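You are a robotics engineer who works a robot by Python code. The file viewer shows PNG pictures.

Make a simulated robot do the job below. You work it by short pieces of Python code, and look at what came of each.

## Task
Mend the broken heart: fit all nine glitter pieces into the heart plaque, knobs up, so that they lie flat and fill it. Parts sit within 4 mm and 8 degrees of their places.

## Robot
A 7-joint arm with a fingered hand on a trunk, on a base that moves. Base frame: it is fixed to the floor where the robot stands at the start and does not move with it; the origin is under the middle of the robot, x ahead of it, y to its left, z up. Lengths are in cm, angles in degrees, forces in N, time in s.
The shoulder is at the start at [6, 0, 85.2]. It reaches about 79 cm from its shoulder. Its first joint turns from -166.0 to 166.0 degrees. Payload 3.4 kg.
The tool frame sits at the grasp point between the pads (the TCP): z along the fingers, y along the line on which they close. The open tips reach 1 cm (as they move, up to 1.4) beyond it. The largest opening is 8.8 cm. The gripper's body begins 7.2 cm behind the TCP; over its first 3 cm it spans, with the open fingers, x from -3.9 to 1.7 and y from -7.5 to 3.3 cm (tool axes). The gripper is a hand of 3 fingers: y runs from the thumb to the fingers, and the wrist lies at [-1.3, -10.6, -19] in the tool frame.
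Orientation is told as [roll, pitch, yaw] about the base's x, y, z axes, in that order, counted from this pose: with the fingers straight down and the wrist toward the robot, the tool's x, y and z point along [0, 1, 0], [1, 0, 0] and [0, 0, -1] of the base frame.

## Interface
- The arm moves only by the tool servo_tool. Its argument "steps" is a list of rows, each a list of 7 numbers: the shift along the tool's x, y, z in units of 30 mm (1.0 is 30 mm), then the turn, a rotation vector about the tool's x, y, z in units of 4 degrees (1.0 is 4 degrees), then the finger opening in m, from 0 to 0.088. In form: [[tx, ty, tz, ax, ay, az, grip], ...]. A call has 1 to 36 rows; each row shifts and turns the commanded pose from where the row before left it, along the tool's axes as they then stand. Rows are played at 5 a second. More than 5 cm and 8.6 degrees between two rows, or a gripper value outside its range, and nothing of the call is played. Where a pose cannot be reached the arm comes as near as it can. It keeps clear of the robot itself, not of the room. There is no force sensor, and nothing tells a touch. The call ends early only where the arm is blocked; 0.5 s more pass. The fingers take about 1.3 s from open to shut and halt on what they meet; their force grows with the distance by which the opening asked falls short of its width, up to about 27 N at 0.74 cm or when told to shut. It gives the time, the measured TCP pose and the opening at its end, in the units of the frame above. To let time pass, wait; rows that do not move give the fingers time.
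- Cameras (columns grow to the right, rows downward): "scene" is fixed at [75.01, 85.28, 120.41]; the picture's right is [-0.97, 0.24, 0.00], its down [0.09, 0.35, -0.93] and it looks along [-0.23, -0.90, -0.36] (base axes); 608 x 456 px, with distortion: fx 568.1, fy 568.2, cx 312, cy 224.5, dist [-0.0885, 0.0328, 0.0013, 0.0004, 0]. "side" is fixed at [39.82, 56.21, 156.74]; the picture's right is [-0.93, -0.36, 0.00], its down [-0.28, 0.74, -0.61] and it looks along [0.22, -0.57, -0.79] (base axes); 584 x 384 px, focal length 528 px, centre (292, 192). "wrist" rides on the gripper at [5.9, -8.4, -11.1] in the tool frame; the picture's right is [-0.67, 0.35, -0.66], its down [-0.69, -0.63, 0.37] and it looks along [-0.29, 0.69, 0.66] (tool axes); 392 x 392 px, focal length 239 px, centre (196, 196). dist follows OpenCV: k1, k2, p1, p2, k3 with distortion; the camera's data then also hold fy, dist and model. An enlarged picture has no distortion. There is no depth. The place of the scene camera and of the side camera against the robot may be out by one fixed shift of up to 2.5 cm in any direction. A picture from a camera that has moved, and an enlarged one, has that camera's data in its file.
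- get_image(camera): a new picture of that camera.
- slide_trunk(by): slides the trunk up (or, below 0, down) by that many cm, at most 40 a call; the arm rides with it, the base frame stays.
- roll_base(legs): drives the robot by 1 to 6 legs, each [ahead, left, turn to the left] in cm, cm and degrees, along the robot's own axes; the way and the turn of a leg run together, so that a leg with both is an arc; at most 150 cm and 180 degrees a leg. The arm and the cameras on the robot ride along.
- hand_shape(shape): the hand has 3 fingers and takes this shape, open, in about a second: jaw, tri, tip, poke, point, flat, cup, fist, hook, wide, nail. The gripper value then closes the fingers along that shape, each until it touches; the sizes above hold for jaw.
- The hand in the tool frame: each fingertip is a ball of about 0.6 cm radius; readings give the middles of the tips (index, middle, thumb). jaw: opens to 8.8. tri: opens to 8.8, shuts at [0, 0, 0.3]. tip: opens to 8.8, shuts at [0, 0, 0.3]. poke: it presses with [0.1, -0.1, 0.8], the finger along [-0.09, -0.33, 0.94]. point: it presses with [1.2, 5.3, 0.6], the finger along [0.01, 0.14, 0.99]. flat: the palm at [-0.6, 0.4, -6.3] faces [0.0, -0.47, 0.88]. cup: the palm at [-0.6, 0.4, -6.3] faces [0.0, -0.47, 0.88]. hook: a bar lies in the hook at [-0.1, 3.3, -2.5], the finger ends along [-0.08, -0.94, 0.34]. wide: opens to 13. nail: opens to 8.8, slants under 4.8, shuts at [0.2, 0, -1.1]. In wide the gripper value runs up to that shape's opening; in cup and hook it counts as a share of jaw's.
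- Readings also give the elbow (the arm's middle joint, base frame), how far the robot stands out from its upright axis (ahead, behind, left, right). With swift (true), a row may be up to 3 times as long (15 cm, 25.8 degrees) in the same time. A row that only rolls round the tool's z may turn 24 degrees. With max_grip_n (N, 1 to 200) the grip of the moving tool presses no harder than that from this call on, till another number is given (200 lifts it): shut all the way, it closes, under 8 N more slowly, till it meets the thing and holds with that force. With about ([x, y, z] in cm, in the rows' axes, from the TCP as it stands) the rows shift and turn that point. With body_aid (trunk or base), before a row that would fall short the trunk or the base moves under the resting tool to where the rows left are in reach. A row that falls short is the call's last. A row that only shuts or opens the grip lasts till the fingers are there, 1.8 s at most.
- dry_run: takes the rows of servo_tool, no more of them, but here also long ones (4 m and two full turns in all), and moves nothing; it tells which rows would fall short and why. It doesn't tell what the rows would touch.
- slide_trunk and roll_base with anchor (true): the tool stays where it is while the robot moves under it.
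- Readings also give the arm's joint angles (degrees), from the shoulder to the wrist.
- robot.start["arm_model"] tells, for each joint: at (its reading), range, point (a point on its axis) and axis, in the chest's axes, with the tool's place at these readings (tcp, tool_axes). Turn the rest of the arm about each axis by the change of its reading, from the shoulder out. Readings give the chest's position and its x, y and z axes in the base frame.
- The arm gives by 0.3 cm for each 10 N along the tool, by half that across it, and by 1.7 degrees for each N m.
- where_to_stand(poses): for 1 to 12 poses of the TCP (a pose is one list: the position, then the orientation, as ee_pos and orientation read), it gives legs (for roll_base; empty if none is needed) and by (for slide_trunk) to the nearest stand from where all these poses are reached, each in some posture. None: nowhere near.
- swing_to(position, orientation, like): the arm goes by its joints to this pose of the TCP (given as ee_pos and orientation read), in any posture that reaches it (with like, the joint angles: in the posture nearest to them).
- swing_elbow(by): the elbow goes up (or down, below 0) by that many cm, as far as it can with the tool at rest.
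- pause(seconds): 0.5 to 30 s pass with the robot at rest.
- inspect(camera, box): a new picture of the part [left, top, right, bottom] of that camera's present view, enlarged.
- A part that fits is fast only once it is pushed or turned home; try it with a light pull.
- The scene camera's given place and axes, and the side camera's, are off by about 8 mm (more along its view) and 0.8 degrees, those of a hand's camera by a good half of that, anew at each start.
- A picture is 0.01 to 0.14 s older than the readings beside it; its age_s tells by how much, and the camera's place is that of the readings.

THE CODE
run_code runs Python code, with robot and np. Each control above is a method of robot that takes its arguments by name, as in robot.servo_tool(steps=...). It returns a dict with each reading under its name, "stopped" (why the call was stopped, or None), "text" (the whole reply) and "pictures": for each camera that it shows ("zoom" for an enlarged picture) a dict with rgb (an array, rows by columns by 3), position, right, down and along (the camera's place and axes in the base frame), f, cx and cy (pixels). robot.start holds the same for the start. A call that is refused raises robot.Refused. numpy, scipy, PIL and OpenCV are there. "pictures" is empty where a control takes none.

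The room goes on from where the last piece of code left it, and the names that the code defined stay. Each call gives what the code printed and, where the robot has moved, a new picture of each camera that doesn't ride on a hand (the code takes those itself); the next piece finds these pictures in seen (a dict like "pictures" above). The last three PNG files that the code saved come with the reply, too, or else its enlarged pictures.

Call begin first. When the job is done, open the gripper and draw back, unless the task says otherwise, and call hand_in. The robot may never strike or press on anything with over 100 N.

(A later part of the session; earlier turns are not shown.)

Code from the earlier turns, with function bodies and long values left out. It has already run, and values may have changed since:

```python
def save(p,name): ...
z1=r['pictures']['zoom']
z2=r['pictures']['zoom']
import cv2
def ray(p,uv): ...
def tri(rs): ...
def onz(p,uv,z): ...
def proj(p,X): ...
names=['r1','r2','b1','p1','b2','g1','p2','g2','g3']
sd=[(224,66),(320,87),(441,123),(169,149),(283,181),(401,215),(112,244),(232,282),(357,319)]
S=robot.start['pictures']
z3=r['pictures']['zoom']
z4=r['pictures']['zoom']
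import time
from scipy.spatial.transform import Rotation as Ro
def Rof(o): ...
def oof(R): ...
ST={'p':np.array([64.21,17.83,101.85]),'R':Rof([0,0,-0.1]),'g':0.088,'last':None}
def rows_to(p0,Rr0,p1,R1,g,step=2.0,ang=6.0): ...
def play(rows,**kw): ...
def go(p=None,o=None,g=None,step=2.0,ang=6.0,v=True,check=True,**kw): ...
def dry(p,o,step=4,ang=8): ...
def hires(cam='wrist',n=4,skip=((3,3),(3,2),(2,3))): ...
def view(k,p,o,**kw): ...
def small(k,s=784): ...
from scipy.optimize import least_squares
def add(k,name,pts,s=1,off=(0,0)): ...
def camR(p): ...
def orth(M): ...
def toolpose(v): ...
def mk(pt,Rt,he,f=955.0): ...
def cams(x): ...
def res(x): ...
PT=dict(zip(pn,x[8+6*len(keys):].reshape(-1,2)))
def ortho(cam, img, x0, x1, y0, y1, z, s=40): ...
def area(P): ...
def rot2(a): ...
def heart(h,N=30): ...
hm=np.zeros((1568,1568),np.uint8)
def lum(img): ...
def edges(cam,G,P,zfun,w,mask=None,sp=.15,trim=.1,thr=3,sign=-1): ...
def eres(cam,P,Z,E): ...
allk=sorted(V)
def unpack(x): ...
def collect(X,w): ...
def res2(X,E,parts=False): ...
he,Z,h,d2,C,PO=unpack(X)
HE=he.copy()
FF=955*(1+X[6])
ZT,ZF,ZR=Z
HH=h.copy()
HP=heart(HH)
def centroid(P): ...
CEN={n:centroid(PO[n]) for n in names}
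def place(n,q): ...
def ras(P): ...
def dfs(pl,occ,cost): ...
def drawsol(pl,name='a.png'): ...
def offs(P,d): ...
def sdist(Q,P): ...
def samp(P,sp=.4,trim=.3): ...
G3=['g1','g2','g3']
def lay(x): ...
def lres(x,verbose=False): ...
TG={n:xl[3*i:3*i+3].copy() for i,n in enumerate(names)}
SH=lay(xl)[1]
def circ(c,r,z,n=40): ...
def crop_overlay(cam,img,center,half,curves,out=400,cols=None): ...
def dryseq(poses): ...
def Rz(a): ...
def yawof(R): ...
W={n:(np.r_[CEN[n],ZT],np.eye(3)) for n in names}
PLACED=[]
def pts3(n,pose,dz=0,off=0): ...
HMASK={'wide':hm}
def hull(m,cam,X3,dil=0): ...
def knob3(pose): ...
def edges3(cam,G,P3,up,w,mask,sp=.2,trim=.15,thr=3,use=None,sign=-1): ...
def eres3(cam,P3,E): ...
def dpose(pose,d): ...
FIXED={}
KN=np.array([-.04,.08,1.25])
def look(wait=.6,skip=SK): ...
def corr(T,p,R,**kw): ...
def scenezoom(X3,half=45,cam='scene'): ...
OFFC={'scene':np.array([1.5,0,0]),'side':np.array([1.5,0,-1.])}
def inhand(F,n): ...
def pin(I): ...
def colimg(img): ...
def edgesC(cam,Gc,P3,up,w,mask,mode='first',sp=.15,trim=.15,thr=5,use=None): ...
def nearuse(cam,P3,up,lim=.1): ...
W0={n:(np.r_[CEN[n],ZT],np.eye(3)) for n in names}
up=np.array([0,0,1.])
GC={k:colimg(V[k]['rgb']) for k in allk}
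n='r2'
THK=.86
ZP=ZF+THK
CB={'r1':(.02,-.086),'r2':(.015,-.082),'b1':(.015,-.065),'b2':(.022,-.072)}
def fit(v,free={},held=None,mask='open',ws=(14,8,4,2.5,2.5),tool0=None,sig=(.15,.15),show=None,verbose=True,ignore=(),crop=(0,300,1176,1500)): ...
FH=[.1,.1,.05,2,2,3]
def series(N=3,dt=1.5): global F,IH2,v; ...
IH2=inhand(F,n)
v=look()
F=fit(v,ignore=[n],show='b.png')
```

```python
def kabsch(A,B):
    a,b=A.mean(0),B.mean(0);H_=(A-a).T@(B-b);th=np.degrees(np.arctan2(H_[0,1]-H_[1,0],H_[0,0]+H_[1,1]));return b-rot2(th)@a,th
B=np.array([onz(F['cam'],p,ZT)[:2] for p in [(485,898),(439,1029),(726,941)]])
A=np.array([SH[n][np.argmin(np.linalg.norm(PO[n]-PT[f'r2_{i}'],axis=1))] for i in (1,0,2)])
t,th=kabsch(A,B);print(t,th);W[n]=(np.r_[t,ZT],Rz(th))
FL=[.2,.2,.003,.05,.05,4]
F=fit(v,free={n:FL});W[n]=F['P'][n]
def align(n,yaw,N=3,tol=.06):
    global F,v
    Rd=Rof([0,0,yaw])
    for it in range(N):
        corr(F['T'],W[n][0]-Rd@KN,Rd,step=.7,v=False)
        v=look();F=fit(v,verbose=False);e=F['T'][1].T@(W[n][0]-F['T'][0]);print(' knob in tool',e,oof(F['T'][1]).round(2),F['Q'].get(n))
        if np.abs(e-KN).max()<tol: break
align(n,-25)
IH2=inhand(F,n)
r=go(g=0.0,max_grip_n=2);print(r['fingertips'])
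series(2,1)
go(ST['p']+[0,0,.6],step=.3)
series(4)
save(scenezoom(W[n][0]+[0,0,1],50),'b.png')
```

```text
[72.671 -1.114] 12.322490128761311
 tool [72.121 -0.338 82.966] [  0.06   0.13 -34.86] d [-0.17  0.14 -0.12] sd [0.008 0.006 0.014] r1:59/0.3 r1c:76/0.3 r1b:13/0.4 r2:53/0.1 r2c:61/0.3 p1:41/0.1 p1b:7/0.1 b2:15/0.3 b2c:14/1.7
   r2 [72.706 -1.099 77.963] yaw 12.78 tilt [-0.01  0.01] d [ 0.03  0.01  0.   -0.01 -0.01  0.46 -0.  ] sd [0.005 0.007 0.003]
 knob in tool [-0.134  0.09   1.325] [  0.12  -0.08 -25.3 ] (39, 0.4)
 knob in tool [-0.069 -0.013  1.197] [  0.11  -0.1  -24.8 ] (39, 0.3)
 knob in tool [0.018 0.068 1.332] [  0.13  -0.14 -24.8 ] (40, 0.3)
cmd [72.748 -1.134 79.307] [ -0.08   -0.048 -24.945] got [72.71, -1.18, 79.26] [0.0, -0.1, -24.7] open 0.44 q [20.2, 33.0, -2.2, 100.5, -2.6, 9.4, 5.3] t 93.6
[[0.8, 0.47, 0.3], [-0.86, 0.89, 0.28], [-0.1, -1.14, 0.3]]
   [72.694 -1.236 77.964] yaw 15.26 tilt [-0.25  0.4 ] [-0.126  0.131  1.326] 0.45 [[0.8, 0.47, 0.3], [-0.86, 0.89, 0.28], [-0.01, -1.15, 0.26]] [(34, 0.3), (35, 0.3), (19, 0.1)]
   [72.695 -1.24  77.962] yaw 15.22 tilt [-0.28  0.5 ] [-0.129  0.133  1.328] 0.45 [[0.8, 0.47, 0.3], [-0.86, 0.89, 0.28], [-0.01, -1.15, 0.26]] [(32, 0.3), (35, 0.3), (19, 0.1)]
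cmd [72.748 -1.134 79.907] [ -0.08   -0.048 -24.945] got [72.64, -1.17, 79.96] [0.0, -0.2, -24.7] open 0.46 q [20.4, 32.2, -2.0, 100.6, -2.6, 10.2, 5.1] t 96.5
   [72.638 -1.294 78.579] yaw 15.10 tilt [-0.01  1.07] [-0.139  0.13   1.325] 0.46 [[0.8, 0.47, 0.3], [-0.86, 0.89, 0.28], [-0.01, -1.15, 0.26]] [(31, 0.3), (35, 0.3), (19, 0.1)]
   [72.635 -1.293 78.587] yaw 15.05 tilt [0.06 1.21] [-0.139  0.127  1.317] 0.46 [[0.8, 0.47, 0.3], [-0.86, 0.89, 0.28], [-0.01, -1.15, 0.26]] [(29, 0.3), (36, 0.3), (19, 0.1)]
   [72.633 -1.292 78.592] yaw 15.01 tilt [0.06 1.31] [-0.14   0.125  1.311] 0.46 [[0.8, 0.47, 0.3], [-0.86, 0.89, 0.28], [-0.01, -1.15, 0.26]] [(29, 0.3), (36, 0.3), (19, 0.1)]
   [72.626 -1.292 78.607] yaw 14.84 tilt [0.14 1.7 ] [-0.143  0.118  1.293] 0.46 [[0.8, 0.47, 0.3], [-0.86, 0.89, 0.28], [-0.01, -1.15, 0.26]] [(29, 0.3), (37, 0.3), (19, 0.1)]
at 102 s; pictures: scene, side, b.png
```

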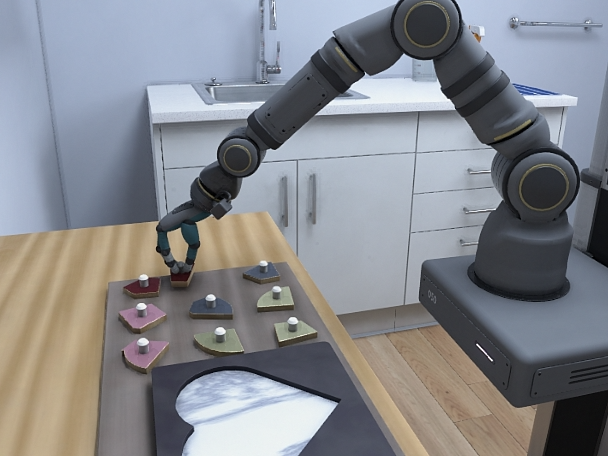

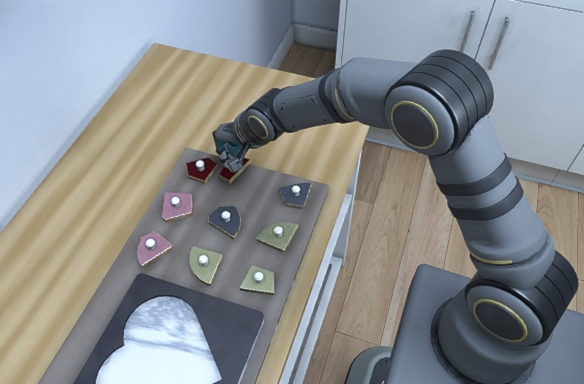

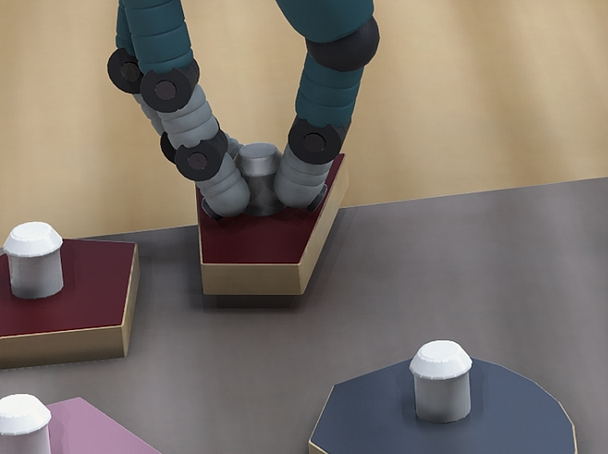

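```python
from scipy.optimize import minimize
def q_of(n,P=None):
    P=W[n] if P is None else P
    return np.r_[P[0][:2],yawof(P[1])]
def pair(A,B): return np.r_[sdist(A,B),sdist(B,A)]
def walld(A): return np.r_[-sdist(A,HP),sdist(HP[:1],A)]
def clear(n,q,skip=()):
    A=place(n,q);d={'wall':walld(A).min()}
    for o in PLACED:
        if o!=n and o not in skip:
            m=pair(A,place(o,q_of(o))).min()
            if m<1: d[o]=m
    return {k:round(float(x),3) for k,x in d.items()}
NB=[(a,b) for i,a in enumerate(names) for b in names[i+1:] if pair(place(a,TG[a]),place(b,TG[b])).min()<.4]
def replan(wallbias=.06):
    todo=[n for n in names if n not in PLACED]
    def f(x):
        L={n:place(n,q_of(n)) for n in PLACED};L.update({n:place(n,TG[n]+x[3*i:3*i+3]*[1,1,20]) for i,n in enumerate(todo)})
        d=[pair(L[a],L[b]) for a,b in NB if a in todo or b in todo]+[walld(L[n])+wallbias for n in todo]
        return np.log(np.exp(-np.concatenate(d)/.025).sum())*.025+.02*(x**2).sum()
    s=minimize(f,np.zeros(3*len(todo)),method='BFGS',options=dict(maxiter=60))
    return {n:TG[n]+s.x[3*i:3*i+3]*[1,1,20] for i,n in enumerate(todo)}
def inspose(n,q):
    def f(x):
        A=place(n,q+x*[1,1,20]);d=[walld(A)]+[pair(A,place(o,q_of(o))) for o in PLACED if o!=n]
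        return np.log(np.exp(-np.concatenate(d)/.02).sum())*.02+1.0*(x**2).sum()+2*x[2]**2
    return q+minimize(f,np.zeros(3),method='BFGS').x*[1,1,20]
t0=time.time();TT=replan();print(time.time()-t0,{k:(TT[k]-TG[k]).round(2) for k in TT})
QI=inspose(n,TT[n]);print(TT[n],clear(n,TT[n]),QI,clear(n,QI))
def toolfor(q,ztop,IH,level=True):
    Rp=Rz(q[2]);Rt=Rp@IH[1].T;return np.r_[q[:2],ztop]-Rt@IH[0],Rt
def carry(n,q,ztop,zs=85):
    p,Rt=toolfor(q,ztop,IH2);o=oof(Rt);y0=oof(ST['R'])[2]
    go([*ST['p'][:2],zs],step=1,v=False)
    go([*(ST['p'][:2]+p[:2])/2,zs],[0,0,(y0+o[2])/2],step=2,ang=5,v=False)
    go([*p[:2],zs],o,step=2,ang=5,v=False)
    go(p,step=1)
def meas(wait=.5,show=None,verbose=True,fh=FH,ws=(14,8,4,2.5),nb=[.01,.01,.003,.05,.05,.2]):
    global v,F,IH2
    v=look(wait);F=fit(v,free={n:fh},held=(n,IH2),mask='shut',verbose=verbose,ws=ws,show=show);IH2=inhand(F,n);return F['P'][n]
carry(n,QI,ZP+1.3)
P=meas(show='a.png',ws=(20,12,6,3,2.5));pin(IH2)
```

```text
10.900216341018677 {'r1': array([-0.03, -0.  , -0.7 ]), 'r2': array([-0.06, -0.01, -0.15]), 'b1': array([-0.04,  0.  , -0.69]), 'p1': array([-0.02, -0.02, -0.42]), 'b2': array([-0.  , -0.  , -0.61]), 'g1': array([-0.02, -0.02, -0.75]), 'p2': array([-0.02, -0.01, -0.81]), 'g2': array([-0.01,  0.  , -0.54]), 'g3': array([-0.06, -0.01, -0.25])}
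[60.95  34.696 76.606] {'wall': 0.018} [61.297 34.725 76.614] {'wall': 0.268}
cmd [61.15  34.745 82.014] [ 1.7    0.518 36.98 ] got [60.86, 34.65, 81.91] [1.9, 0.7, 36.7] open 0.45 q [27.7, 15.8, 47.2, 127.7, 19.1, 8.3, -39.4] t 110.8
 tool [60.986 34.484 82.01 ] [ 1.74  0.74 36.78] d [ 0.2  -0.19  0.04] sd [0.014 0.007 0.037] r2:26/0.3 r2c:38/0.3 r2b:19/0.1 Hf:18/0.2 Hr:64/0.1
   r2 [61.108 34.455 80.772] yaw 76.17 tilt [0.44 0.01] d [-0.02 -0.01  0.06  0.1   0.23 -0.25 -0.01] sd [0.016 0.007 0.028]
  in hand [-0.134  0.097  1.233] rot [-1.392  0.64  39.383]
at 111 s; pictures: scene, side, a.png
```

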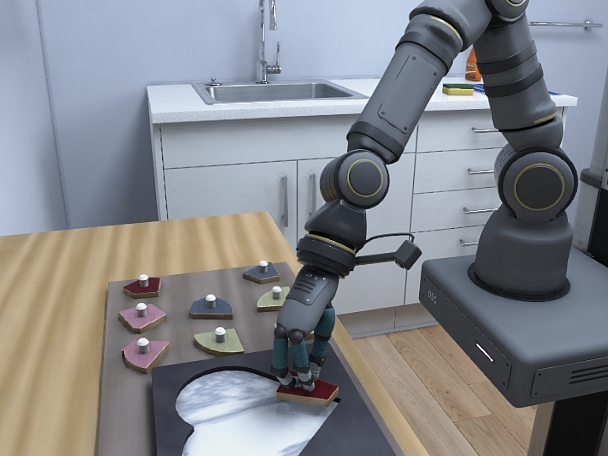

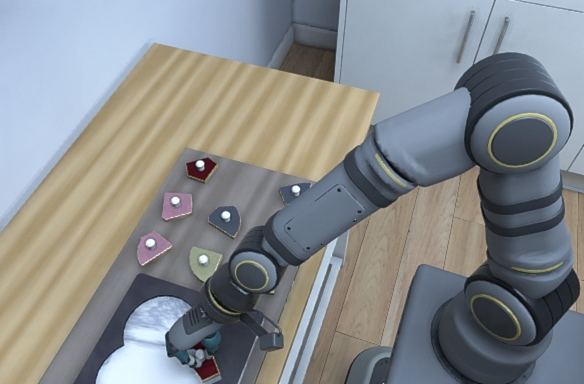

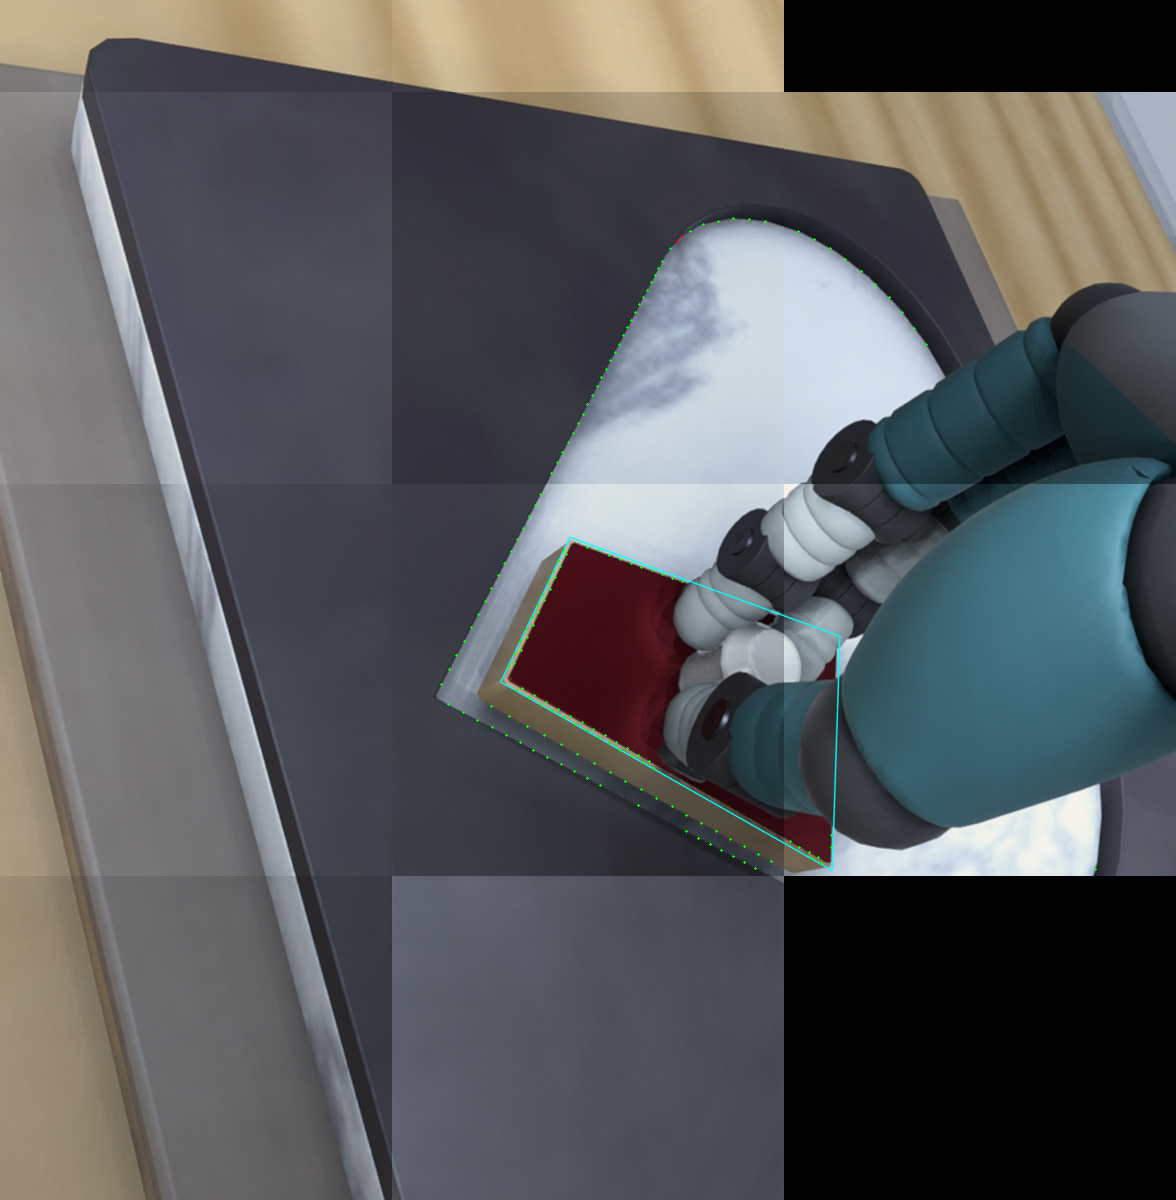

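```python
def rect(b,z): return np.c_[np.array([[b[0],b[2]],[b[1],b[2]],[b[1],b[3]],[b[0],b[3]]])@rot2(HH[2]).T+HH[:2],np.full(4,z)]
cs=(np.array([[84-281/40,52-159/40],[84-1138/40,52-1113/40]])-HH[:2])@rot2(HH[2]);print(cs)
b=np.array([cs[1,0],cs[0,0],cs[1,1],cs[0,1],ZF,0])
farU=lambda cam:~nearuse(cam,rect(b,ZR),up,-.03)
nearU=lambda cam:nearuse(cam,rect(b,ZR),up,.3)
for w in (12,5,3):
    EE=[]
    for k in allk:
        m=hm.copy()
        for o in names: hull(m,C[k],np.vstack([knob3(W0[o]),pts3(o,W0[o]),pts3(o,W0[o],-1)]),3)
        for j,(z,u) in enumerate(((ZR,farU),(b[4],nearU))):
            e=edgesC(C[k],GC[k],rect(b,z),up,w,m,'max',thr=2,use=u(C[k]),trim=1.5,sp=.5)
            if len(e)>2: EE.append((k,j,e))
    fr=lambda p:[eres3(C[k],rect(p[:4]+j*p[5]*np.array([-1,1,-1,1]),(ZR,p[4])[j]),e) for k,j,e in EE]
    b=least_squares(lambda p:np.concatenate(fr(p)),b,loss='cauchy',f_scale=.5).x
print(b,[(k,j,len(r),round(float(np.median(abs(r))),1)) for (k,j,e),r in zip(EE,fr(b))])
PB=b.copy()
FIXED['Pt']=(rect(PB,ZR),lambda cam:~nearuse(cam,rect(PB,ZR),up,-.03),1.5)
FIXED['Pn']=(rect(PB[:4]+PB[5]*np.array([-1,1,-1,1]),PB[4]),lambda cam:nearuse(cam,rect(PB,ZR),up,.3),1.5)
# fixed cameras
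def fixcam(z,c):
    Rc=Ro.from_rotvec(np.radians(c[3:6])).as_matrix()@orth(camR(z))
    return dict(position=z['position']+c[:3],right=Rc[:,0],down=Rc[:,1],along=Rc[:,2],f=z['f']*(1+c[6]),cx=z['cx']-.5,cy=z['cy']-.5)
KT=np.array([[*CEN[o],ZT+1.7] for o in names])
kz3=[(114,141),(252,122),(416,105),(107,214),(284,191),(449,170),(111,303),(307,274),(489,248)]
CAL={}
for cam_,zs,kp,extra in (('scene',[z3,z4],kz3,[((475,305),[*HP[31],ZR]),((146,367),[*HP[0],ZR])]),('side',[z1,z2],sd,[((409,371),[*HP[31],ZR]),((163,286),[*HP[0],ZF])])):
    f0=lambda c:np.r_[(proj(fixcam(zs[0],c),KT)-kp).ravel()/2,np.ravel([proj(fixcam(zs[1],c),X3)[0]-uv for uv,X3 in extra])/2,c[:3]/2,c[3:6]/1,c[6]/.003]
    c=least_squares(f0,np.zeros(7)).x;print(cam_,c,np.abs(f0(c)).max())
    for w in (4,2.5,2):
        EE=[]
        for z in zs:
            cm=fixcam(z,c);G=lum(z['rgb']);Gc=colimg(z['rgb']);m=np.zeros(G.shape,np.uint8)
            for o in names: hull(m,cm,knob3(W0[o]),2)
            for o in names:
                if o in CB: P3=pts3(o,W0[o],*CB[o]);EE.append((z,P3,edgesC(cm,Gc,P3,up,w,m,sp=.3)))
                else: P3=pts3(o,W0[o]);EE.append((z,P3,edges3(cm,G,P3,up,w,m,sp=.3)))
            far=~nearuse(cm,np.c_[HP,np.full(len(HP),ZR)],up,0)
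            for zz,u in ((ZF,far),(ZR,~far)): P3=np.c_[HP,np.full(len(HP),zz)];EE.append((z,P3,edges3(cm,G,P3,up,w,m,thr=6,use=u)))
            f=FIXED['Pt'];EE.append((z,f[0],edgesC(cm,Gc,f[0],up,w,m,'max',thr=2,use=f[1](cm),trim=1.5,sp=.5)))
        EE=[e for e in EE if len(e[2])>2]
        f1=lambda c:np.r_[np.concatenate([eres3(fixcam(z,c),P3,e) for z,P3,e in EE]),c[:3]/3,c[6]/.003]
        c=least_squares(f1,c,loss='cauchy',f_scale=.4).x
    print(cam_,c,len(f1(c)),np.percentile(abs(f1(c)),[50,80]));CAL[cam_]=c
    OFFC[cam_]=np.zeros(3)
def zoomfix(cam_,X3,half=50):
    c0=fixcam(S[cam_],CAL[cam_]);d=(np.array(X3)-c0['position'])@camR(c0);xy=d[:2]/d[2]
    if cam_=='scene': r2=xy@xy;xy=xy*(1-.0885*r2+.0328*r2*r2)
    sp=xy*c0['f']+[c0['cx'],c0['cy']];Wd,Hd=(608,456) if cam_=='scene' else (584,384);h_=half*Hd/Wd
    u=np.clip(sp[0],half,Wd-half);v_=np.clip(sp[1],h_,Hd-h_)
    z=robot.inspect(camera=cam_,box=[float(u-half),float(v_-h_),float(u+half),float(v_+h_)])['pictures']['zoom']
    return dict(rgb=z['rgb'],cam=fixcam(z,CAL[cam_]),name=cam_)
T=[]
for cam_ in ('scene','side'):
    z=zoomfix(cam_,P[0],60);im=cv2.resize(z['rgb'],None,fx=2,fy=2,interpolation=cv2.INTER_CUBIC)
    for cv_ in (pts3(n,P),pts3(n,P,-THK),np.c_[HP,np.full(len(HP),ZR)]): cv2.polylines(im,[np.round((proj(z['cam'],cv_)*2+.5)*16).astype(np.int32)],True,(0,255,255),1,cv2.LINE_AA,4)
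    save(im,cam_+'.png')
```

```text
[[  8.135  11.684]
 [-14.064 -11.447]]
[-14.046   7.808 -11.412  11.439  78.523  -0.004] [('c', 0, 7, 0.1), ('c', 1, 23, 0.1), ('d', 0, 66, 0.3), ('e', 0, 104, 0.1), ('f', 0, 96, 0.4), ('g', 0, 23, 1.0), ('i', 0, 38, 0.2), ('i', 1, 27, 0.1), ('j', 0, 94, 0.2), ('j', 1, 27, 0.1), ('l', 0, 16, 0.3), ('m', 0, 57, 0.4)]
scene [-1.434 -1.982 -1.489  0.134  0.472 -0.633  0.   ] 0.9908461736962204
scene [-1.283 -2.382 -1.623  0.239  0.588 -0.776 -0.003] 1141 [0.217 0.411]
side [-0.801 -0.587 -1.887 -0.458 -0.195 -0.005  0.   ] 0.9493604399276592
side [-0.155 -1.898 -2.874  0.093 -0.046 -0.268 -0.014] 872 [0.177 0.393]
at 111 s; pictures: scene.png, side.png
```

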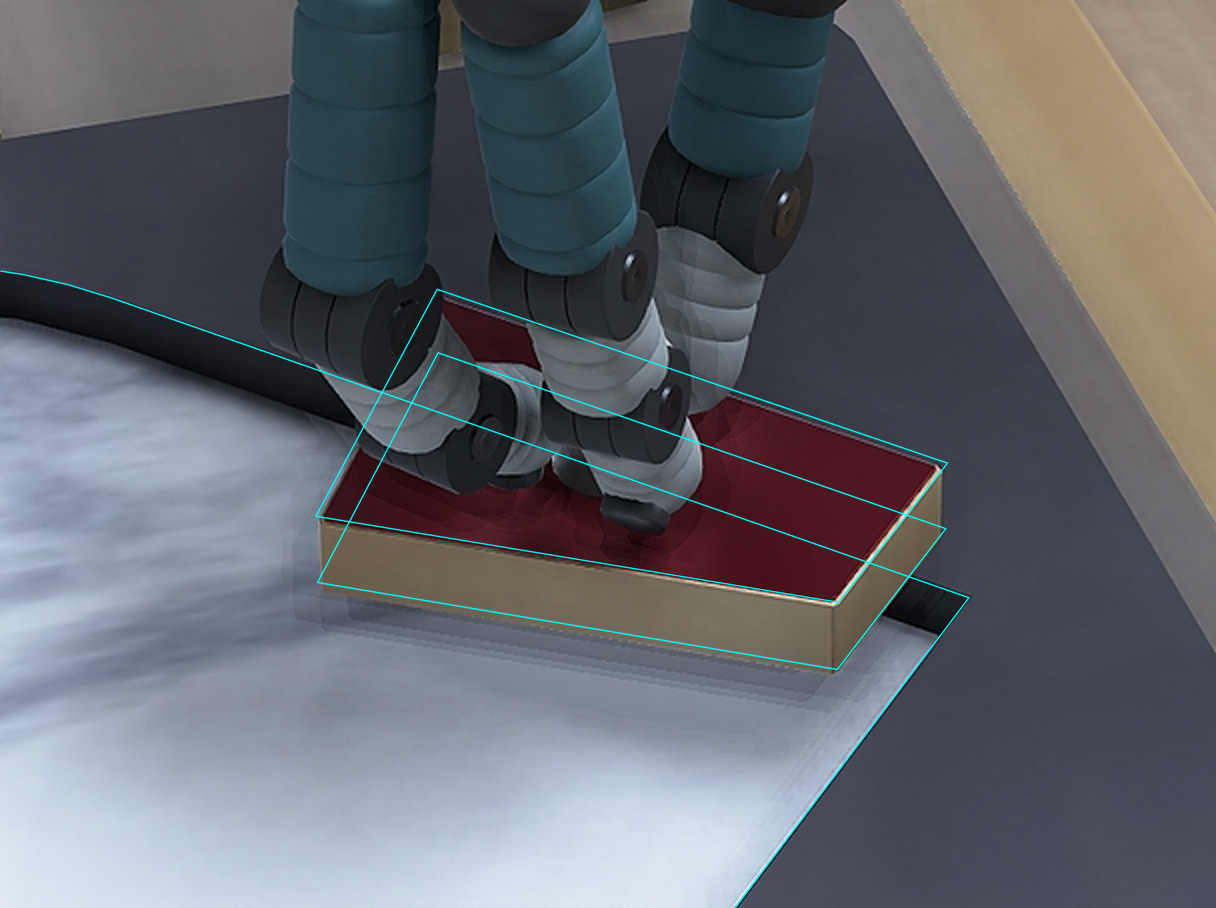

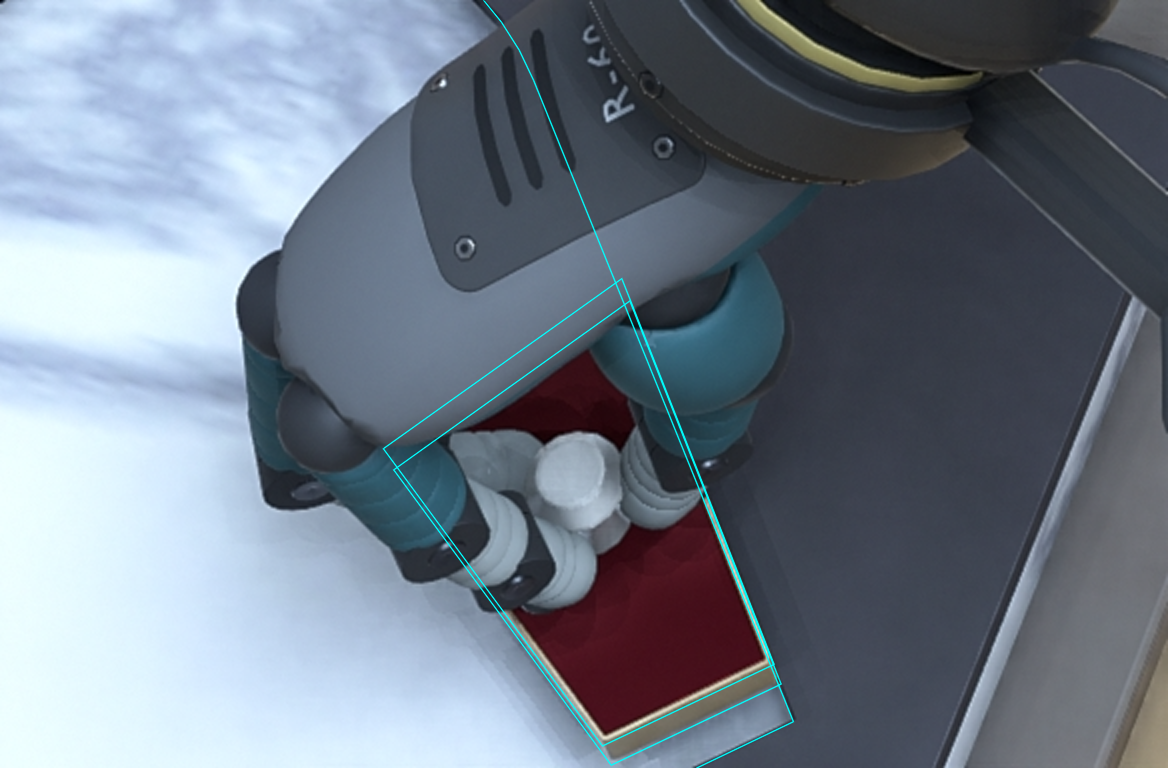

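```python
HG={'Hf':np.c_[HP,np.full(len(HP),ZF)],'Hr':np.c_[HP,np.full(len(HP),ZR)]}
SPH=np.array([[a,b,c] for a in (-1,0,1) for b in (-1,0,1) for c in (-1,0,1) if (a,b,c)!=(0,0,0)],float);SPH/=np.linalg.norm(SPH,axis=1)[:,None]
def handmask(cam,T,shape,op=0):
    m=np.zeros(shape,np.uint8)
    ch=[[(.8,.8+op,.3,.8),(.9,1.7+op,-.5,.9),(1.1,2.5+op,-2.3,1.0),(1.1,2.2,-6.5,1.2)],[(-.8,.8+op,.3,.8),(-1.0,1.7+op,-.2,1.0),(-1.3,2.8+op,-2.0,1.1),(-1.3,2.2,-6.5,1.2)],
        [(0,-1.1-op,.25,.85),(0,-2.1-op,-1.1,1.0),(0,-2.9,-3.8,1.3),(0,-3.2,-7,2.0)],[(0,1.5,-7.5,2.4),(-.5,-4.5,-11,3.0),(-1,-7.5,-15,4.8),(-1.3,-10.6,-19,5.5)],[(-1,-7.5,-15,2),(5.9,-9.4,-12.1,2.6)]]
    for c in ch:
        for a,b in zip(c[:-1],c[1:]): hull(m,cam,np.vstack([np.array(a[:3])+SPH*a[3],np.array(b[:3])+SPH*b[3]])@T[1].T+T[0])
    return m
def geo(k,Ps,of):
    if k in HG: return HG[k]
    if k in FIXED: return FIXED[k][0]
    n=k[:2]
    if len(k)==2: return pts3(n,Ps[n],0,of[n])
    if k[2]=='c': return pts3(n,Ps[n],*CB[n])
    return pts3(n,Ps[n],-THK,-.005)
def feats(cam,G,Gc,base,Ps,of,w,ignore=(),bottom=True):
    g={n:geo(n,Ps,of) for n in names};E={};base=base.copy();vis=[]
    for n in names:
        if (Ps[n][0]-cam['position'])@cam['along']<3: continue
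        q=proj(cam,Ps[n][0])[0]
        if -400<q[0]<G.shape[1]+400 and -400<q[1]<G.shape[0]+400: vis.append(n);hull(base,cam,knob3(Ps[n]),2)
    for n in vis:
        if n in ignore: continue
        m=base.copy()
        for o in vis:
            dz=Ps[o][0][2]-Ps[n][0][2]
            if o!=n and dz>.12: hull(m,cam,np.vstack([g[o],pts3(o,Ps[o],-min(dz,THK))]),3)
        u=Ps[n][1][:,2]
        E[n]=edges3(cam,G,g[n],u,w,m)
        if n in CB: E[n+'c']=edgesC(cam,Gc,geo(n+'c',Ps,of),u,w,m,sp=.2)
        if bottom:
            zb=Ps[n][0][2]-THK
            for o in vis:
                dz=Ps[o][0][2]-zb
                if o!=n and dz>.05: hull(m,cam,np.vstack([g[o],pts3(o,Ps[o],-min(dz,THK))]),3)
            inheart=sdist(Ps[n][0][None,:2],HP)[0]<0
            if zb<ZR and inheart:
                if np.all((HG['Hr']-cam['position'])@cam['along']>1):
                    mm=np.ones_like(m);q=np.round(proj(cam,HG['Hr'])).astype(np.int32);cv2.fillPoly(mm,[q],0);cv2.polylines(mm,[q],True,1,7);m|=mm
                else: continue
            if zb<ZF-.5: hull(m,cam,np.vstack([rect(PB,ZR),rect(PB,77.1)]),3)
            P3=geo(n+'b',Ps,of);E[n+'b']=edgesC(cam,Gc,P3,u,w,m,'max',sp=.3,use=nearuse(cam,P3,u,.3))
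    m=base.copy()
    for o in vis: hull(m,cam,np.vstack([g[o],pts3(o,Ps[o],-THK)]),4)
    far=~nearuse(cam,HG['Hr'],up,0)
    for k,u in (('Hf',far),('Hr',~far)): E[k]=edges3(cam,G,HG[k],up,w,m,thr=6,use=u,trim=.1,sp=.25)
    for k,f in FIXED.items(): E[k]=edgesC(cam,Gc,f[0],up,w,m,'max',thr=2,use=f[1](cam),trim=f[2],sp=.5)
    return {k:e for k,e in E.items() if len(e)>2}
def fit(v,free={},held=None,mask='open',ws=(14,8,4,2.5),tool0=None,sig=(.15,.15),show=None,verbose=True,ignore=(),crop=(200,500,1100,1400),extra=(),op=0):
    vs=[v]+list(extra)
    for u in vs:
        if 'G' not in u: u['G']=lum(u['rgb']);u['Gc']=colimg(u['rgb'])
    T0=toolpose(v) if tool0 is None else tool0
    fn=list(free);k0=6+7*len(fn)
    def un(x):
        T=dpose(T0,x[:6]);cams=[mk(*T,HE,FF)];Ps=dict(W)
        for j,u in enumerate(extra): c=dict(u['cam']);c['cx']+=x[k0+2*j];c['cy']+=x[k0+2*j+1];cams.append(c)
        if held: Ps[held[0]]=(T[0]+T[1]@held[1][0],T[1]@held[1][1])
        of={n:-.006 for n in names}
        for i,n in enumerate(fn): Ps[n]=dpose(Ps[n],x[6+7*i:12+7*i]);of[n]+=x[12+7*i]
        return T,cams,Ps,of
    sg=np.r_[[sig[0]]*3,[sig[1]]*3,np.ravel([[*free[n],.02 if n in G3 else .005] for n in fn]),[.5]*(2*len(extra))]
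    x=np.zeros(len(sg))
    for it,w in enumerate(ws):
        T,cams,Ps,of=un(x);EE=[]
        for j,(u,cam) in enumerate(zip(vs,cams)):
            if j==0: EE.append(feats(cam,u['G'],u['Gc'],HMASK[mask],Ps,of,w,ignore,w<=8))
            elif it==0: EE.append({})
            else: EE.append(feats(cam,u['G'],u['Gc'],handmask(cam,T,u['G'].shape,op),Ps,of,min(w,6),ignore))
        sc=max(.7,w/4);ks=set().union(*EE)
        def rf(x):
            T,cams,Ps,of=un(x);g={k:geo(k,Ps,of) for k in ks}
            r=np.concatenate([eres3(cam,g[k],e) for cam,E in zip(cams,EE) for k,e in E.items()])
            return np.r_[np.sign(r)*np.sqrt(np.log1p((r/sc)**2))*.6,x/sg]
        so=least_squares(rf,x,x_scale=sg,max_nfev=15,ftol=1e-4);x=so.x
    T,cams,Ps,of=un(x);g={k:geo(k,Ps,of) for k in ks};sd_=np.sqrt(np.diag(np.linalg.inv(so.jac.T@so.jac)))
    QQ=[{k:(len(e),round(float(np.median(abs(eres3(cam,g[k],e)))),1)) for k,e in E.items()} for cam,E in zip(cams,EE)]
    if verbose:
        print(' tool',T[0],oof(T[1]).round(2),'d',x[:3].round(2),'sd',sd_[:3],x[k0:].round(1))
        for Q in QQ: print('    ',' '.join(f'{k}:{a}/{b}' for k,(a,b) in Q.items()))
        for i,n in enumerate(fn): print('  ',n,Ps[n][0],'yaw %.2f'%yawof(Ps[n][1]),'tilt',np.degrees(Ps[n][1][:2,2]).round(2),'d',x[6+7*i:13+7*i].round(2),'sd',sd_[6+7*i:9+7*i])
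    if show:
        ims=[]
        for j,(u,cam,E) in enumerate(zip(vs,cams,EE)):
            im=u['rgb'].copy()
            for k in E:
                if np.all((g[k]-cam['position'])@cam['along']>2) and k in fn: cv2.polylines(im,[np.round(proj(cam,g[k])*16).astype(np.int32)],True,(0,255,255),1,cv2.LINE_AA,4)
                for q,r_ in zip(E[k][:,1:],eres3(cam,g[k],E[k])): cv2.circle(im,tuple(int(t) for t in np.round(q)),1,(0,255,0) if abs(r_)<1 else (255,0,0),-1)
            ims.append(im[crop[1]:crop[3],crop[0]:crop[2]] if j==0 else im)
        out=np.zeros((max(ims[0].shape[0],sum(i.shape[0] for i in ims[1:])),ims[0].shape[1]+(608 if extra else 0),3),np.uint8);out[:ims[0].shape[0],:ims[0].shape[1]]=ims[0];y=0
        for i in ims[1:]: out[y:y+i.shape[0],ims[0].shape[1]:ims[0].shape[1]+i.shape[1]]=i;y+=i.shape[0]
        save(out,show)
    return dict(T=T,cam=cams[0],P=Ps,E=EE[0],x=x,Q=QQ[0],QQ=QQ,sd=sd_)
def xviews(X3): return [zoomfix('scene',X3,60),zoomfix('side',X3,50)]
def meas(wait=.5,show=None,verbose=True,fh=FH,ws=(14,8,4,2.5),more={}):
    global v,F,IH2
    v=look(wait);T=toolpose(v)
    F=fit(v,free={n:fh,**more},held=(n,IH2),mask='shut',verbose=verbose,ws=ws,show=show,extra=xviews(T[0]+T[1]@IH2[0]));IH2=inhand(F,n);return F['P'][n]
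t0=time.time();P=meas(0,show='a.png');pin(IH2);print(time.time()-t0)
```

```text
tool [61.004 34.483 81.965] [ 1.83  0.65 36.83] d [ 0.22 -0.2  -0.  ] sd [0.01  0.005 0.023] [ 0.2  0.6  0.1 -1.3]
     r2:25/0.2 r2c:37/1.0 r2b:19/0.3 Hf:17/0.3 Hr:66/0.1 Pt:42/0.0
     r2:33/0.2 r2c:53/0.4 r2b:24/0.2 Hf:15/1.0 Hr:18/0.4 Pt:28/0.2
     r2:33/0.3 r2c:31/0.2 r2b:7/0.6 Hr:4/0.2
   r2 [61.132 34.458 80.711] yaw 76.33 tilt [1.25 0.56] d [ 0.    0.   -0.02 -0.68  0.82  0.11 -0.  ] sd [0.011 0.005 0.021]
  in hand [-0.137  0.101  1.249] rot [-0.754  1.502 39.466]
12.543534755706787
at 111 s; pictures: a.png
```

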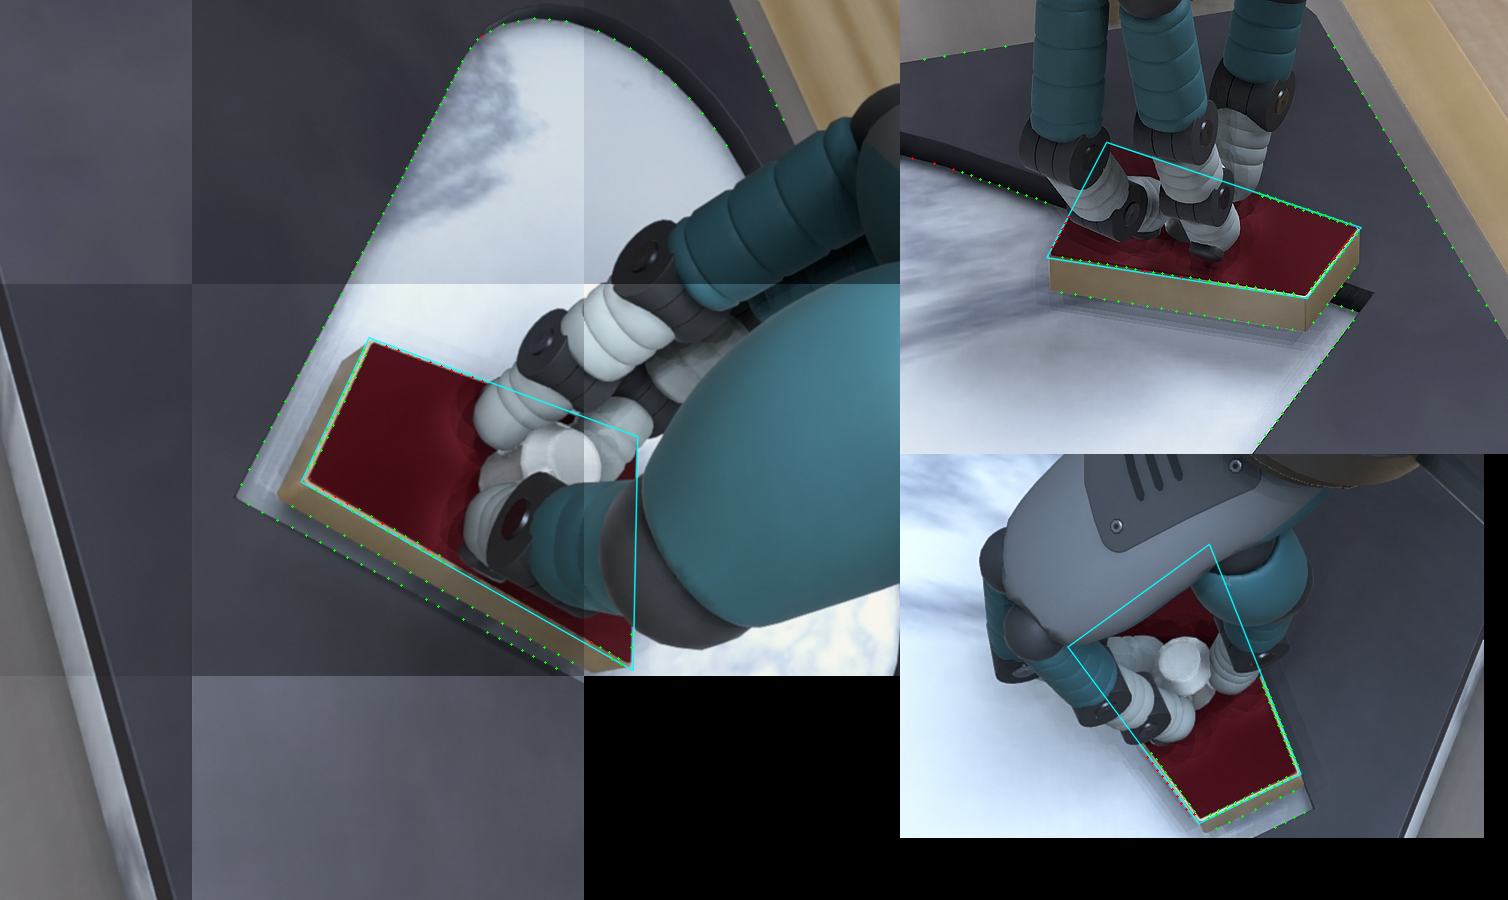

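```python
def tiltof(P): return np.degrees(P[1][:2,2])
def movep(P,q,z,tt=.9,yt=.25,step=.4):
    dy=(q[2]-yawof(P[1])+180)%360-180;dR=np.eye(3)
    if np.linalg.norm(tiltof(P))>tt: dR=Ro.from_rotvec(np.cross(P[1][:,2],up)).as_matrix()
    if abs(dy)>yt: dR=Rz(dy)@dR
    d=np.r_[q[:2],z]-P[0]+(dR-np.eye(3))@(F['T'][0]-P[0])
    go(ST['p']+d,oof(dR@ST['R']),step=step,ang=2,v=False)
def rep(P,q):
    qq=q_of(n,P);e=qq-q;e[2]=(e[2]+180)%360-180
    print(n,'err',e.round(3),'h %.3f'%(P[0][2]-ZP),'tilt',tiltof(P).round(1),'clear',clear(n,qq),'ih',IH2[0].round(2),'sd',F['sd'][6:9].round(3),[Q.get(n) for Q in F['QQ']],'t',ST['last']['t']);return e
movep(P,QI,ZP+.9);P=meas(verbose=False);rep(P,QI)
if min(clear(n,q_of(n,P)).values())>.12:
    movep(P,QI,ZP+.15);P=meas(verbose=False,show='a.png');rep(P,QI)
```

```text
r2 err [ 0.099 -0.025  0.105] h 0.937 tilt [-0.3  0.2] clear {'wall': 0.328} ih [-0.14  0.1   1.26] sd [0.012 0.005 0.021] [(25, 0.2), (33, 0.3), (32, 0.2)] t 112.6
r2 err [ 0.009 -0.024  0.01 ] h 0.165 tilt [-0.2  0.4] clear {'wall': 0.266} ih [-0.14  0.09  1.26] sd [0.015 0.006 0.025] [(27, 0.3), (41, 0.2), (28, 0.2)] t 113.8
at 114 s; pictures: scene, side, a.png
```

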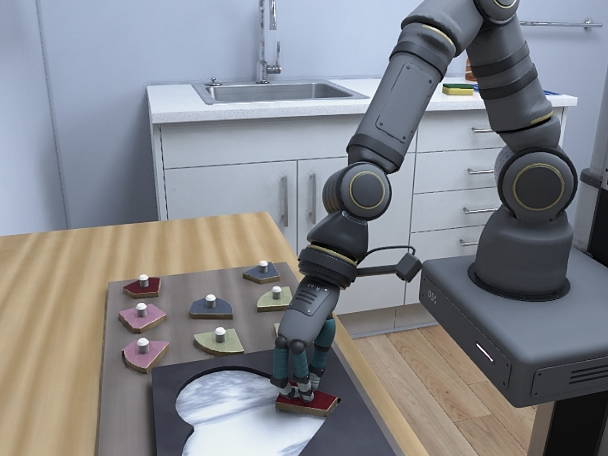

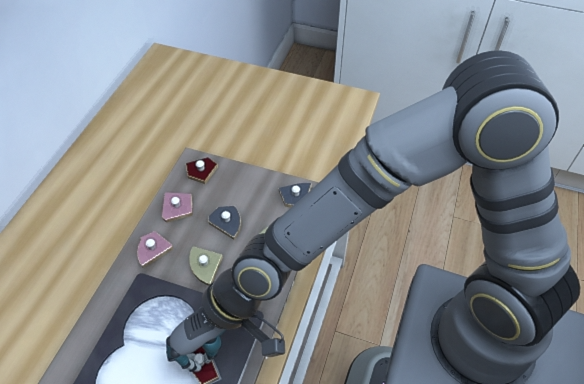

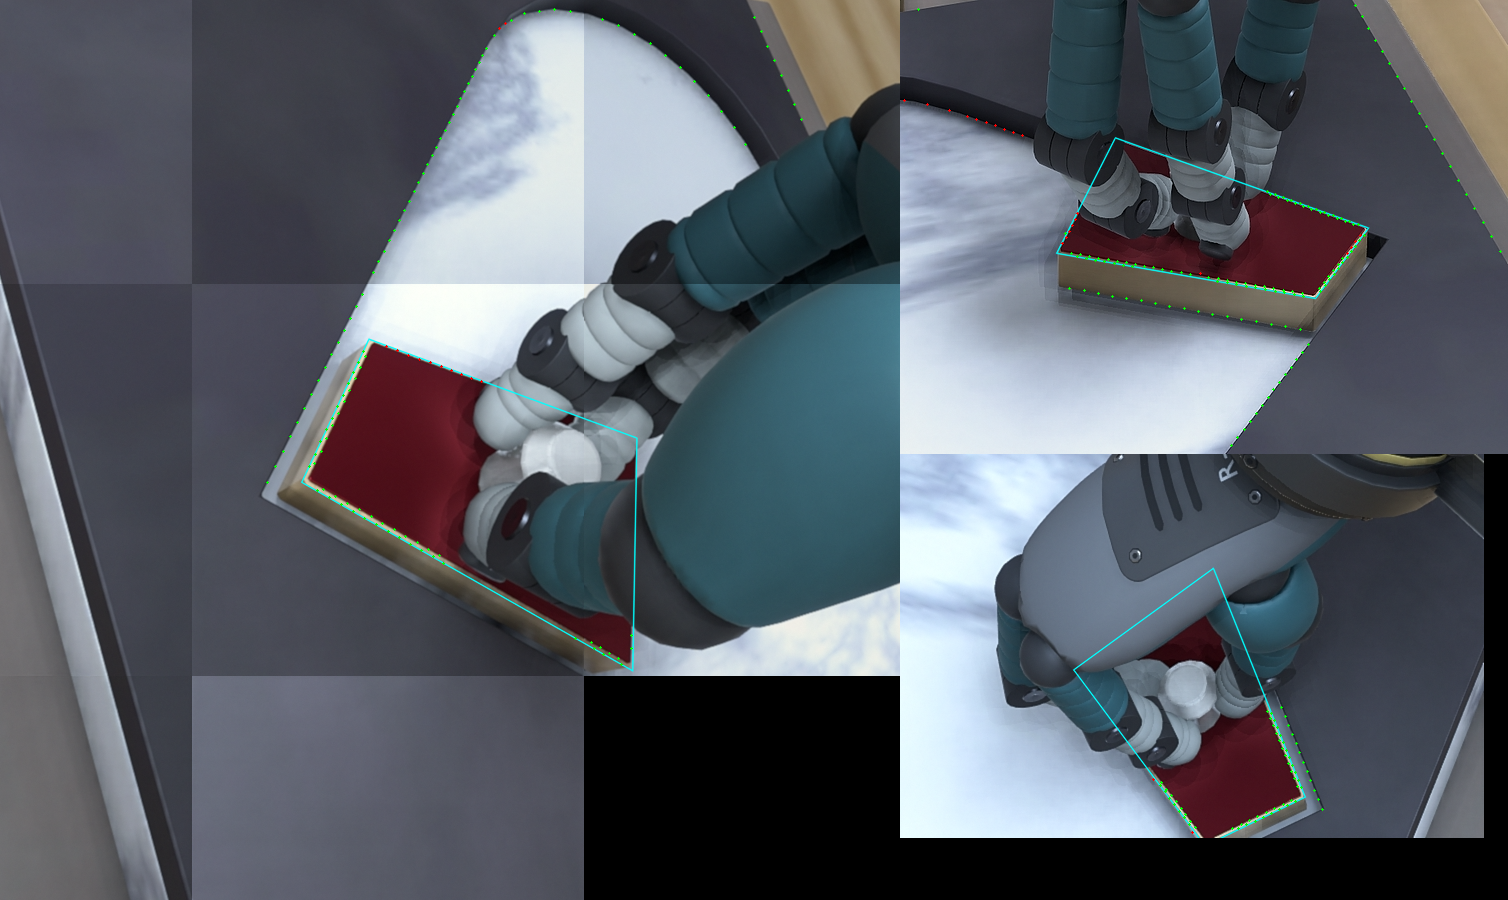

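```python
Q=TT[n]
movep(P,Q,ZP+.08,step=.2);P=meas(verbose=False);e=rep(P,Q)
movep(P,Q,ZP-.02,step=.2);P=meas(verbose=False,show='a.png');e=rep(P,Q)
```

```text
r2 err [0.109 0.023 0.012] h 0.080 tilt [-0.2  0.4] clear {'wall': 0.099} ih [-0.14  0.09  1.27] sd [0.016 0.007 0.027] [(29, 0.2), (40, 0.2), (26, 0.2)] t 115.3
r2 err [ 0.063 -0.025 -0.037] h -0.027 tilt [0.3 0.4] clear {'wall': 0.04} ih [-0.14  0.1   1.27] sd [0.017 0.007 0.028] [(29, 0.2), (42, 0.3), (26, 0.1)] t 116.3
at 116 s; pictures: scene, side, a.png
```

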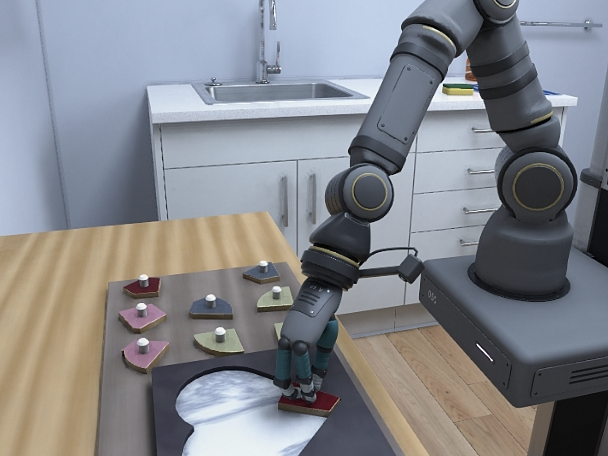

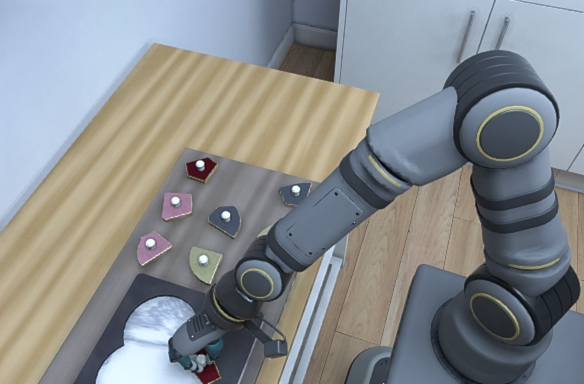

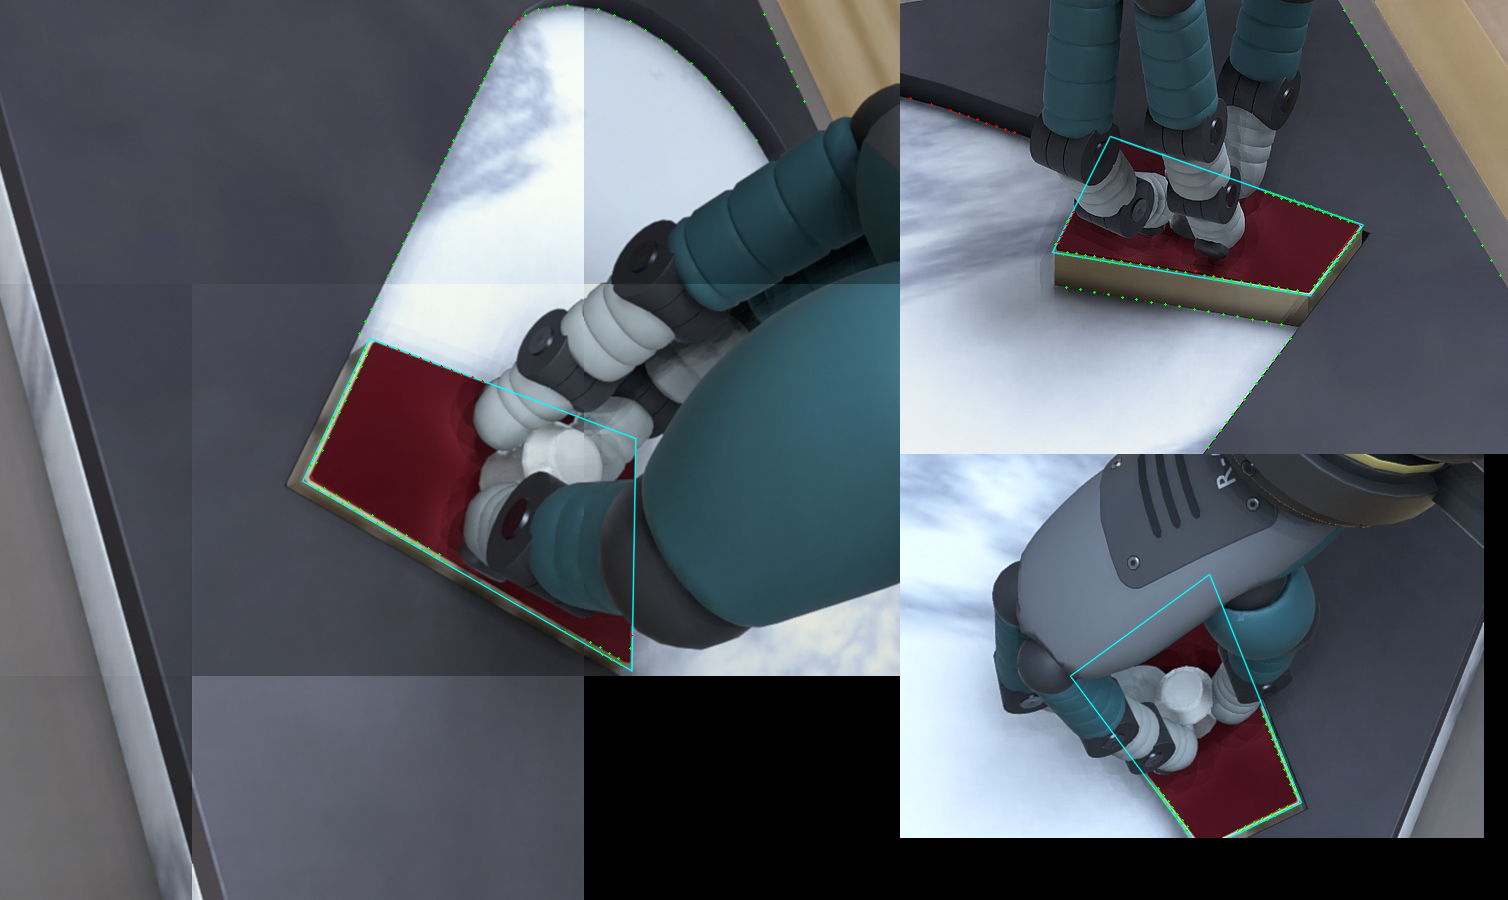

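```python
movep(P,Q+[-.02,0,0],P[0][2]-.01,step=.2);P=meas(verbose=False);e=rep(P,Q)
def release(g=.026):
    global v,F
    W[n]=(np.r_[P[0][:2],ZP],Rz(yawof(P[1])))
    r=go(g=g,v=False);print('open',r['opening'],r['fingertips'])
    v=look(.5);F=fit(v,free={n:[.15,.15,.05,1,1,3]},mask='open',extra=xviews(W[n][0]),op=.7,verbose=False,show='a.png');Pn=F['P'][n];rep(Pn,Q)
    W[n]=(np.r_[Pn[0][:2],ZP],Rz(yawof(Pn[1])))
    if n not in PLACED: PLACED.append(n)
release()
```

```text
r2 err [-0.065 -0.014  0.078] h 0.024 tilt [-0.7 -0.2] clear {'wall': -0.034} ih [-0.14  0.11  1.26] sd [0.015 0.006 0.026] [(28, 0.2), (43, 0.3), (25, 0.2)] t 117.3
open 2.59 [[0.65, 1.92, 0.3], [-0.85, 1.86, 0.37], [0.06, -2.01, 0.26]]
r2 err [-0.033 -0.016  0.351] h -0.013 tilt [0.1 0.1] clear {'wall': -0.028} ih [-0.14  0.11  1.26] sd [0.008 0.011 0.013] [(28, 0.2), (47, 0.2), (27, 0.3)] t 119.3
at 119 s; pictures: scene, side, a.png
```

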